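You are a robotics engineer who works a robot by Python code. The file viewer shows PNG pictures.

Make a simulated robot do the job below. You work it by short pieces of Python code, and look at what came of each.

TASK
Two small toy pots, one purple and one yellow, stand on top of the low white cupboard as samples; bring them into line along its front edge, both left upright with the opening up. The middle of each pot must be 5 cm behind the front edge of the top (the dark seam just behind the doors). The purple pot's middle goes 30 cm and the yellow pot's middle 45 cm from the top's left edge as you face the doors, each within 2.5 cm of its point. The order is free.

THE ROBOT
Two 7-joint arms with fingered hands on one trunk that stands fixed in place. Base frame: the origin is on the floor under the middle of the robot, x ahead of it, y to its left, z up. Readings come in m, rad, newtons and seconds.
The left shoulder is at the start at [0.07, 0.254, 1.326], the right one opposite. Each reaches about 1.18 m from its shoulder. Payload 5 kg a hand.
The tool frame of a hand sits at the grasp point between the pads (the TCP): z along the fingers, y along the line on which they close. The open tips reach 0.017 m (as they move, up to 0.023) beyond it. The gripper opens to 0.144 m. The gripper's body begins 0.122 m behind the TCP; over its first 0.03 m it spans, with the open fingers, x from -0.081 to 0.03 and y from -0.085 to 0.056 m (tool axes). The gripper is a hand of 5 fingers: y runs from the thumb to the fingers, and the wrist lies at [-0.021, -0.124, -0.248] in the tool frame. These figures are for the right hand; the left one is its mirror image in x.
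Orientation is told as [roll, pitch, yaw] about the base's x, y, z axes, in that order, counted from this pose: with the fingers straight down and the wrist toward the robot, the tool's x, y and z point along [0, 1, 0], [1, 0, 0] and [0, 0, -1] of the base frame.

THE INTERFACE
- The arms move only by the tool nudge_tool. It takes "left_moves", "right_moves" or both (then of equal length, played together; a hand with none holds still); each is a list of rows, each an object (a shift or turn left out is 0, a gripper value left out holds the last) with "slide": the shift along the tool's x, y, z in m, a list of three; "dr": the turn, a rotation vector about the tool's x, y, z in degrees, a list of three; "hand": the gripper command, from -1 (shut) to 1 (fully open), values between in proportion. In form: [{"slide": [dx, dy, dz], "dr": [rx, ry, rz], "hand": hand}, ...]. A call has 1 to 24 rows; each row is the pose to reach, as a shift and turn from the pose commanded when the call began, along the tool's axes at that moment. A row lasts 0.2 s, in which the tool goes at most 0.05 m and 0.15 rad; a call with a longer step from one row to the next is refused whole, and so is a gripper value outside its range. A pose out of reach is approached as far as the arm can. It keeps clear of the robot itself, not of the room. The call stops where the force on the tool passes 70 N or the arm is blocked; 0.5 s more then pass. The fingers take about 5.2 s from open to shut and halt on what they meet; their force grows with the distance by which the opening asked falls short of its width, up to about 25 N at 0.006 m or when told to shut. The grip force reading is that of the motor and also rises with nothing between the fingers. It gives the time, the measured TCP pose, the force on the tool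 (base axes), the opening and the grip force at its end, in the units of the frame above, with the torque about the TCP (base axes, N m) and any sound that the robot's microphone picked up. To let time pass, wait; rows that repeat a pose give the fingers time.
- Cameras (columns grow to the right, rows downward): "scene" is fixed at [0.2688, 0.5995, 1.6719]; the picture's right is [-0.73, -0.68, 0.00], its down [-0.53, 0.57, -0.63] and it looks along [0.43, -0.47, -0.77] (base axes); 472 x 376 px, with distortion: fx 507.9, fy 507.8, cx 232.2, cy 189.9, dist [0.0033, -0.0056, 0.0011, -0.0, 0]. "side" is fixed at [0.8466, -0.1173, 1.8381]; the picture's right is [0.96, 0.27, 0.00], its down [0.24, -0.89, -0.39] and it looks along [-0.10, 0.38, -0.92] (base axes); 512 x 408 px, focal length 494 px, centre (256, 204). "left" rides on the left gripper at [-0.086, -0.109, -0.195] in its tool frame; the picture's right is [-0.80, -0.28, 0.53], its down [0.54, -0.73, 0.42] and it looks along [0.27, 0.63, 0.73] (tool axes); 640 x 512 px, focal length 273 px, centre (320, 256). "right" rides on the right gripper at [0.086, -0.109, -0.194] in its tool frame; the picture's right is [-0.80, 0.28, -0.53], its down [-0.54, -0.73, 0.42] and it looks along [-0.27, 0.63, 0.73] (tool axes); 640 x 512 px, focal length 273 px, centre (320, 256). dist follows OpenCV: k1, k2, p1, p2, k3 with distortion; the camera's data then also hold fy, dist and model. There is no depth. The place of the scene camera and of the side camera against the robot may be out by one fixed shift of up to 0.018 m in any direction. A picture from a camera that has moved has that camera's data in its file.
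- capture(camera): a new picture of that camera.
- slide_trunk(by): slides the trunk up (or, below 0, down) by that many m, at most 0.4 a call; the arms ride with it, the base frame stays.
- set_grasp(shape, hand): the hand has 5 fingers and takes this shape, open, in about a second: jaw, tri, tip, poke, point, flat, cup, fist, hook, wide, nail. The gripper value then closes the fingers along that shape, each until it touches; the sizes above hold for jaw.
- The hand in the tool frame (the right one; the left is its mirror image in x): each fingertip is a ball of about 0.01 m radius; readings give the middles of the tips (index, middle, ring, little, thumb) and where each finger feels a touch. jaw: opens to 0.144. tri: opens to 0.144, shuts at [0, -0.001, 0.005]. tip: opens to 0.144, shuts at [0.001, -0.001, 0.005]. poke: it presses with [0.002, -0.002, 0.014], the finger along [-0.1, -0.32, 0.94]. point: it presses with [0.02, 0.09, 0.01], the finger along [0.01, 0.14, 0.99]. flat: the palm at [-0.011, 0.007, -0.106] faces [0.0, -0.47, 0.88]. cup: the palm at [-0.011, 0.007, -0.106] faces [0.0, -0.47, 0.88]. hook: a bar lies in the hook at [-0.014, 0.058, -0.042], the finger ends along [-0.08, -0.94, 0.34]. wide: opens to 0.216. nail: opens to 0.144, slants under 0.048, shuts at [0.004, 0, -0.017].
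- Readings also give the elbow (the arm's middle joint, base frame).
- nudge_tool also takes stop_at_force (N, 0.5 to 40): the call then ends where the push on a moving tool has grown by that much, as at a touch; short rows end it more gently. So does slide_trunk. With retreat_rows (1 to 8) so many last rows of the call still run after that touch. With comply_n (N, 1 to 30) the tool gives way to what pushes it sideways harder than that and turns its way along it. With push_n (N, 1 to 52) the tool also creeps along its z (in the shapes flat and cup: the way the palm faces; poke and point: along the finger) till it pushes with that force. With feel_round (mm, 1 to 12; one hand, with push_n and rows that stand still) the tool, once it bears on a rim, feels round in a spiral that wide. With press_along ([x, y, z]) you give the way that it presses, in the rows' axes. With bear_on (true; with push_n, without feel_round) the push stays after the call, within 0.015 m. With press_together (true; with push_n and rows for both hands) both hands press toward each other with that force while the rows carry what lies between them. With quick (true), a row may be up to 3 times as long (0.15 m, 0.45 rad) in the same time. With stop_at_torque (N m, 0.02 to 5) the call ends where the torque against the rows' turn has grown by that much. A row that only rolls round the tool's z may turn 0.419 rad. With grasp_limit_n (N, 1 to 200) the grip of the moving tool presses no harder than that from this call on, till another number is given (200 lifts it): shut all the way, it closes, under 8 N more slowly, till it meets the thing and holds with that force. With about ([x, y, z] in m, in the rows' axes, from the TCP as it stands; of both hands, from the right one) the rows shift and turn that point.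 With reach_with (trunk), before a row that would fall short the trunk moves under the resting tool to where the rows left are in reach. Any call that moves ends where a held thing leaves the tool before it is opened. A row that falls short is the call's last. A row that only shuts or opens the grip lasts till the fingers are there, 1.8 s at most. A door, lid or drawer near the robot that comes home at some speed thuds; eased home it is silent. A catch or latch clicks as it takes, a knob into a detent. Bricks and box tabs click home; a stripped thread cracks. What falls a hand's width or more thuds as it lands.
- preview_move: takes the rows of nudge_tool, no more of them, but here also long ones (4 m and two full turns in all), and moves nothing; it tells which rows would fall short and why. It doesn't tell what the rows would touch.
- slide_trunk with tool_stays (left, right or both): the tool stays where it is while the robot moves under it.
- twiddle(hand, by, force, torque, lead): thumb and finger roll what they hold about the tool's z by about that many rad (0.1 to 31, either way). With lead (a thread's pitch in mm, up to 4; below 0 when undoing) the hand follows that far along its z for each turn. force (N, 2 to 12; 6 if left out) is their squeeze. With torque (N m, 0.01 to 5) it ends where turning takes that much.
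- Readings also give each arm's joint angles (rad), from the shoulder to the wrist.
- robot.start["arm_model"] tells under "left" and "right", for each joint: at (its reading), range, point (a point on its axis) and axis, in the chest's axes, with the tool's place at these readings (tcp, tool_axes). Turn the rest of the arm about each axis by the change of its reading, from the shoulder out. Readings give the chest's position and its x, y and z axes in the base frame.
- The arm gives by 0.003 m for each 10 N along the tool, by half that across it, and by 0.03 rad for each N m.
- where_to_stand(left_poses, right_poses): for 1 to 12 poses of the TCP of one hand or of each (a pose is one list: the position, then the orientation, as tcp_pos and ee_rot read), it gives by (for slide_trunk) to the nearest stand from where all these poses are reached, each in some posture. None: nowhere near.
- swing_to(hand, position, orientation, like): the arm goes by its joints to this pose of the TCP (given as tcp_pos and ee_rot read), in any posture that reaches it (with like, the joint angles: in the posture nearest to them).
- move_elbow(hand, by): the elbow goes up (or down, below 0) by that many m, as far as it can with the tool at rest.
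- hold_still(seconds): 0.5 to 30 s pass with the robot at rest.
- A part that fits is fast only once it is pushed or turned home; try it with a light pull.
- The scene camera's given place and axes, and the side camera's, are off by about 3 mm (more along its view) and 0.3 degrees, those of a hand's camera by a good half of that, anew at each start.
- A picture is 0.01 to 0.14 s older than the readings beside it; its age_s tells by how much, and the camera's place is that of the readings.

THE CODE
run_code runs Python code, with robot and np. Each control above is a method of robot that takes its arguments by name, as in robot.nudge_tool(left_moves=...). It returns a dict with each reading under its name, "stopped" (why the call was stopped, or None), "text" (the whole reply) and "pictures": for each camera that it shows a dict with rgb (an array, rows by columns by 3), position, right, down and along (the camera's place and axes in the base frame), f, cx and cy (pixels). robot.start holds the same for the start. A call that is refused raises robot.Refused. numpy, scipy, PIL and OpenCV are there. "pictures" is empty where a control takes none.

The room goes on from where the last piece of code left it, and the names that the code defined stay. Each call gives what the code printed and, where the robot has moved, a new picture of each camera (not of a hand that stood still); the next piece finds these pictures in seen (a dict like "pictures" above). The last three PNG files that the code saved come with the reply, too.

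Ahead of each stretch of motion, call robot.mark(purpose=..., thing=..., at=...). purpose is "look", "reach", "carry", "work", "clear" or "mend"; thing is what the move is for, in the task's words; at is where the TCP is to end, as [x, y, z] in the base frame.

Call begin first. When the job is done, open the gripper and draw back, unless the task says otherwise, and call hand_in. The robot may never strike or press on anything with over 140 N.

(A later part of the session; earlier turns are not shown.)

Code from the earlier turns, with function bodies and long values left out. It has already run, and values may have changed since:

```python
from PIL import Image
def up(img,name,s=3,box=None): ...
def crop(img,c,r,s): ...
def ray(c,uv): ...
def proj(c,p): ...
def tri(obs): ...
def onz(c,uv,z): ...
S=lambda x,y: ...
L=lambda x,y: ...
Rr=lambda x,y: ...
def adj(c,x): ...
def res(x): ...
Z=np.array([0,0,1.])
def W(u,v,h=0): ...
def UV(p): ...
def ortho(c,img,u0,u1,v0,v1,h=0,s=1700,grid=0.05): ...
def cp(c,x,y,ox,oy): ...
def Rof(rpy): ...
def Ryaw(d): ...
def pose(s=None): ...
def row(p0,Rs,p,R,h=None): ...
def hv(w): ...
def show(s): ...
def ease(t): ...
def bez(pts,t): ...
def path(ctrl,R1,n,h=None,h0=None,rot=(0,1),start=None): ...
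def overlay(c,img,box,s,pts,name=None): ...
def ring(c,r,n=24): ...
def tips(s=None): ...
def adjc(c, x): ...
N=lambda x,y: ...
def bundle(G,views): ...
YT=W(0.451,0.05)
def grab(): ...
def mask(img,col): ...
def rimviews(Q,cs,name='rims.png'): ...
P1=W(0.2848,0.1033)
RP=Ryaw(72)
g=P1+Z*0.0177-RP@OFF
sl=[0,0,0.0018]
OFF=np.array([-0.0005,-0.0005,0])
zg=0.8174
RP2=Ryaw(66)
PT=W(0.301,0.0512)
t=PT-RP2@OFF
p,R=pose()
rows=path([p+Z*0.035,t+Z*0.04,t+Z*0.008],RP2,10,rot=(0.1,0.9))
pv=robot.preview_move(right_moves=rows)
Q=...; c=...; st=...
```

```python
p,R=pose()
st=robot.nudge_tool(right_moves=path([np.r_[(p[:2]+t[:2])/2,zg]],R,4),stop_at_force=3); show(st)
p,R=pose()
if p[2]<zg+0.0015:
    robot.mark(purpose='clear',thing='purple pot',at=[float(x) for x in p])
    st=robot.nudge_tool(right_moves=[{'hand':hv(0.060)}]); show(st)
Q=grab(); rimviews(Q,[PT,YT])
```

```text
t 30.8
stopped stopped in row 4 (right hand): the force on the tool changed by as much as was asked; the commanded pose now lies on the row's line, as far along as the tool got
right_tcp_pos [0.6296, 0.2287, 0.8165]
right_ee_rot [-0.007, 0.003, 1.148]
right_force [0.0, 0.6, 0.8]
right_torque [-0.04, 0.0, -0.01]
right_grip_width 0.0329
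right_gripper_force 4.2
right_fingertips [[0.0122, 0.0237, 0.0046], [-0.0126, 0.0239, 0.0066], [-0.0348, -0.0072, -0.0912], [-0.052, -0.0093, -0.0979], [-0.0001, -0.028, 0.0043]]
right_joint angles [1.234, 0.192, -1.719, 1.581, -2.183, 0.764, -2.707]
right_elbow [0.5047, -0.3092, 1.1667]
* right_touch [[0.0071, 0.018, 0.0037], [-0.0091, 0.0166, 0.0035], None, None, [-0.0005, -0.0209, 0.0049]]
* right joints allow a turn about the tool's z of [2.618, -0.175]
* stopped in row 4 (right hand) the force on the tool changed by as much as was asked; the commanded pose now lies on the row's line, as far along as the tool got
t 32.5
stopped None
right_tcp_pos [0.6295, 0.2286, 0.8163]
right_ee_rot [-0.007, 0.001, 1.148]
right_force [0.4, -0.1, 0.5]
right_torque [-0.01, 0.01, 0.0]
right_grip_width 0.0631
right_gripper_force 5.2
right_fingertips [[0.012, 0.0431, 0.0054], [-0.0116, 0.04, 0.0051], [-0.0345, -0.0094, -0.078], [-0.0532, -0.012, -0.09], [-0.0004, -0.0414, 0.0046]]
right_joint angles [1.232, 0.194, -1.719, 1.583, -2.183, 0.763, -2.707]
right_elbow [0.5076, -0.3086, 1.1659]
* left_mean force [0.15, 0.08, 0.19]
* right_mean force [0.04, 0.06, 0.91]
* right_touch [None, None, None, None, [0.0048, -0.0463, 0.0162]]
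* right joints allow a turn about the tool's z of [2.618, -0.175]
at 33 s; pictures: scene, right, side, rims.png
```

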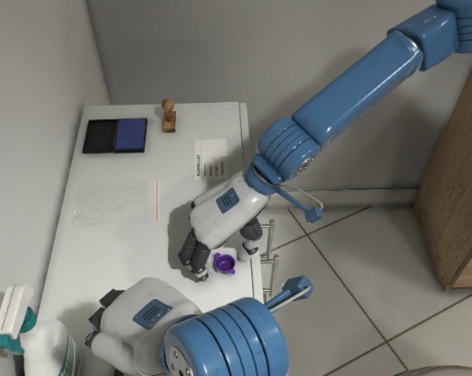

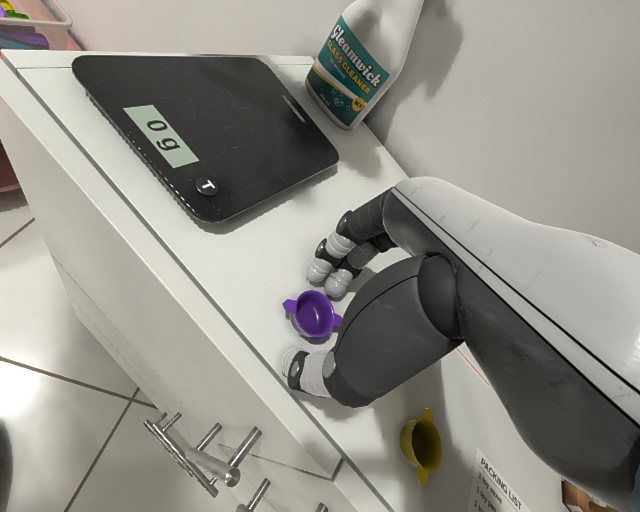

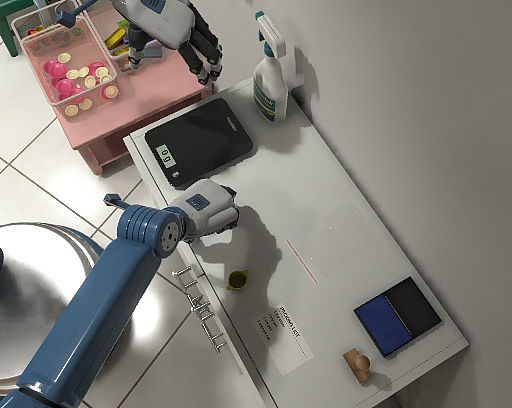

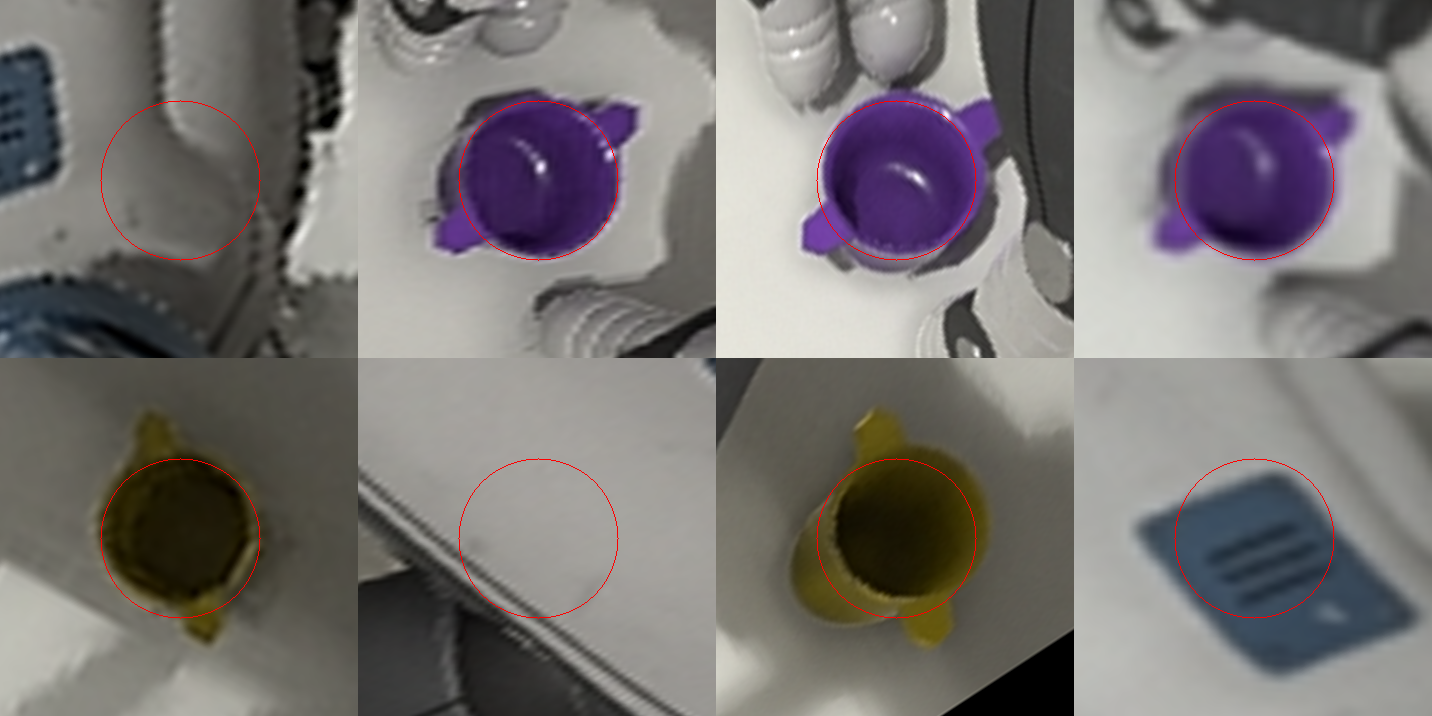

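```python
end=np.array([0.61,0.0,1.02]); RE=Ryaw(35)
p,R=pose()
rows=path([p+Z*0.13,p+Z*0.19,end],RE,16,h=1.0,h0=hv(0.066),rot=(0.25,1))
pv=robot.preview_move(right_moves=rows); print(pv['text'])
if 'every row is in reach' in pv['text']:
    robot.mark(purpose='clear',thing='purple pot',at=[float(x) for x in end])
    st=robot.nudge_tool(right_moves=rows); show(st)
Q=grab(); rimviews(Q,[W(.30,.05),W(.45,.05)])
Image.fromarray(ortho(Q['side'],Q['side']['rgb'],-0.05,0.85,-0.06,0.45)).save('o_side.png')
```

```text
every row is in reach
right fingertips at the last pose, as now bent (base frame): [[0.637, 0.034, 1.015], [0.649, 0.013, 1.015], [0.621, -0.035, 1.099], [0.629, -0.05, 1.11], [0.575, -0.024, 1.016]]
t 36.2
stopped None
right_tcp_pos [0.6084, 0.0003, 1.0189]
right_ee_rot [0.002, -0.003, 0.612]
right_force [-0.6, 0.2, -1.2]
right_torque [-0.04, -0.04, 0.0]
right_grip_width 0.1353
right_gripper_force 0.0
right_fingertips [[0.0127, 0.0817, 0.0048], [-0.012, 0.0812, 0.0051], [-0.0346, -0.01, -0.0782], [-0.0513, -0.012, -0.0866], [-0.0001, -0.0827, 0.0034]]
right_joint angles [1.431, 0.679, -1.557, 2.19, -2.241, 1.183, -2.133]
right_elbow [0.4512, -0.517, 1.2717]
* right joints allow a turn about the tool's z of [5.411, -0.524]
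at 36 s; pictures: scene, right, side, rims.png, o_side.png
```

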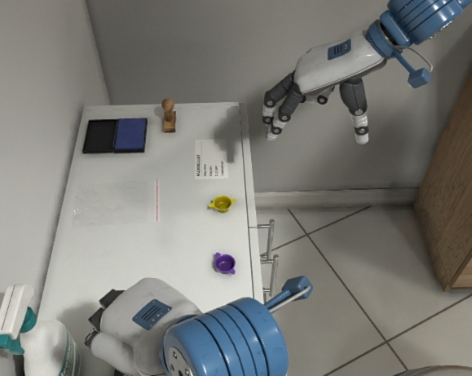

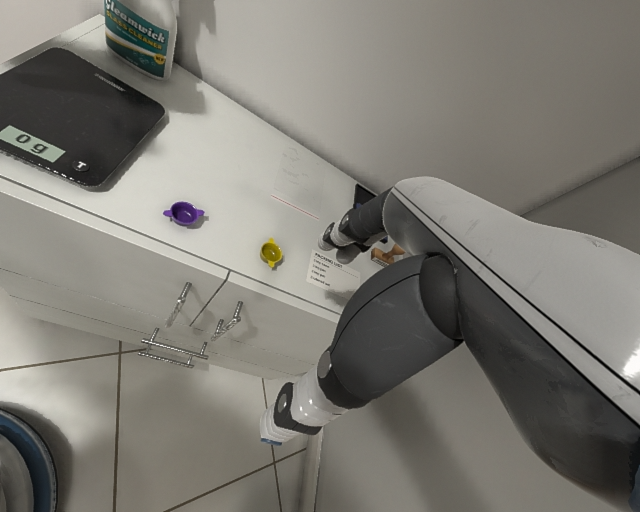

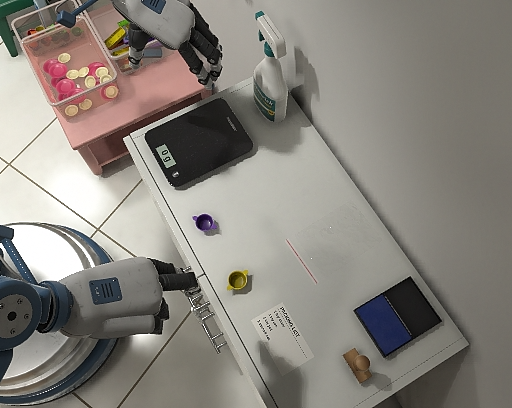

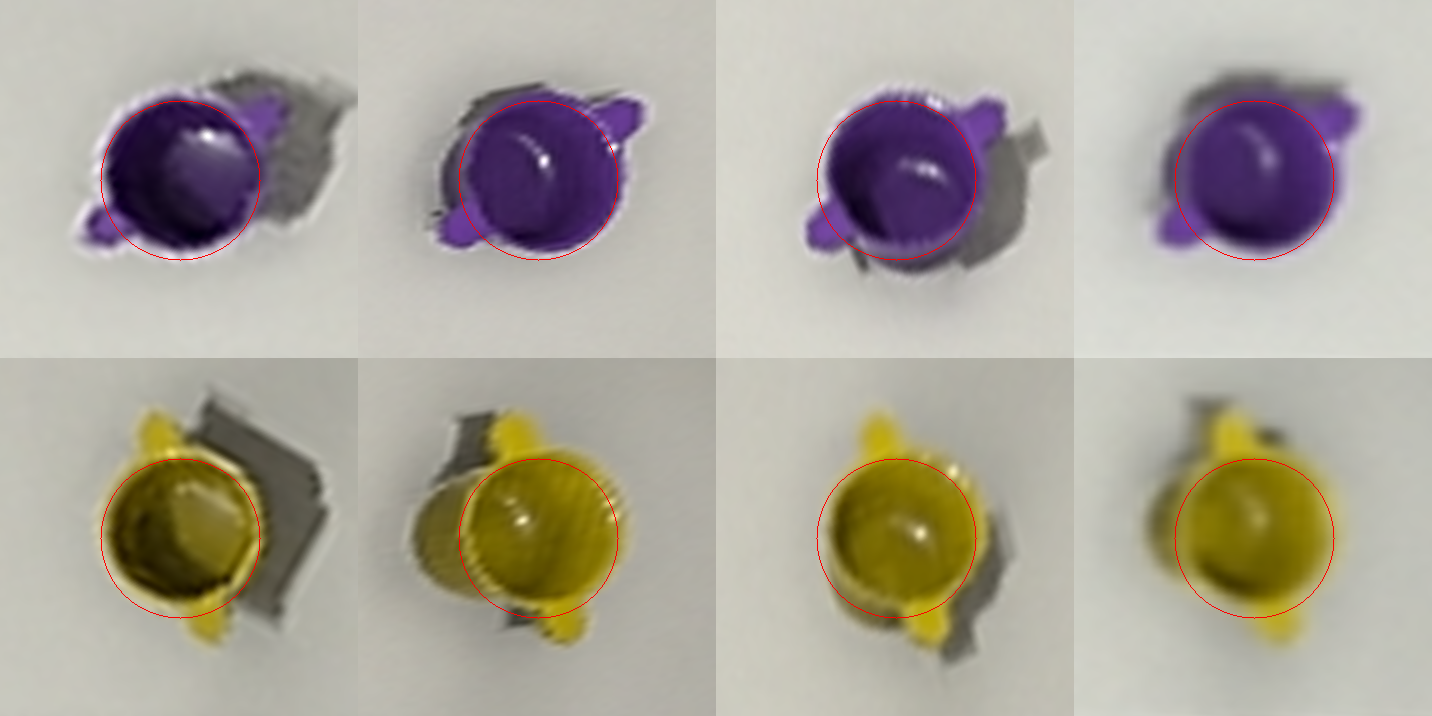

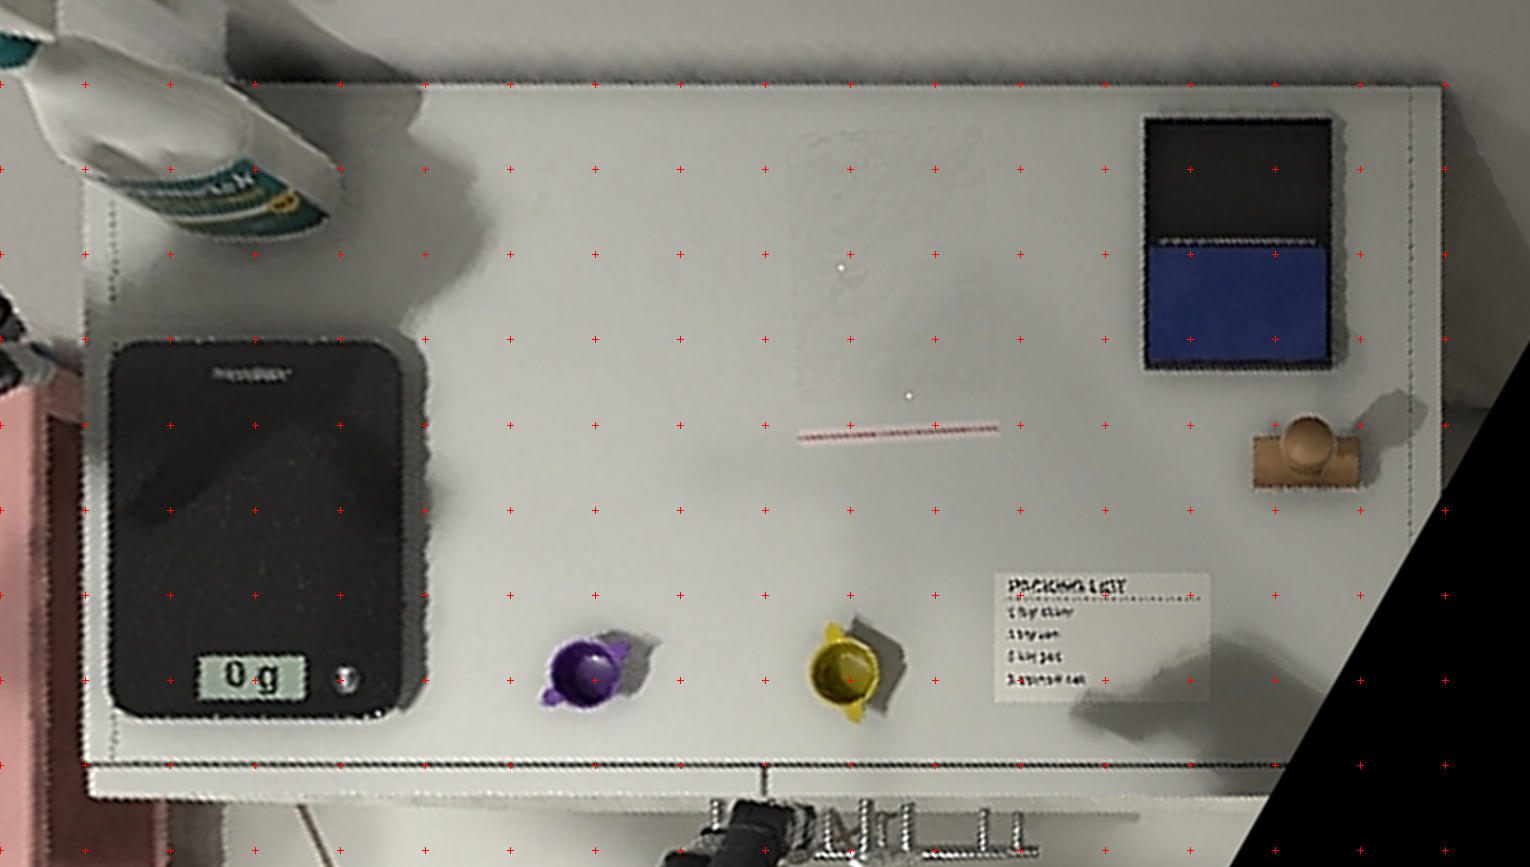

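Request:
hand_in()

```text
Handed in.
```

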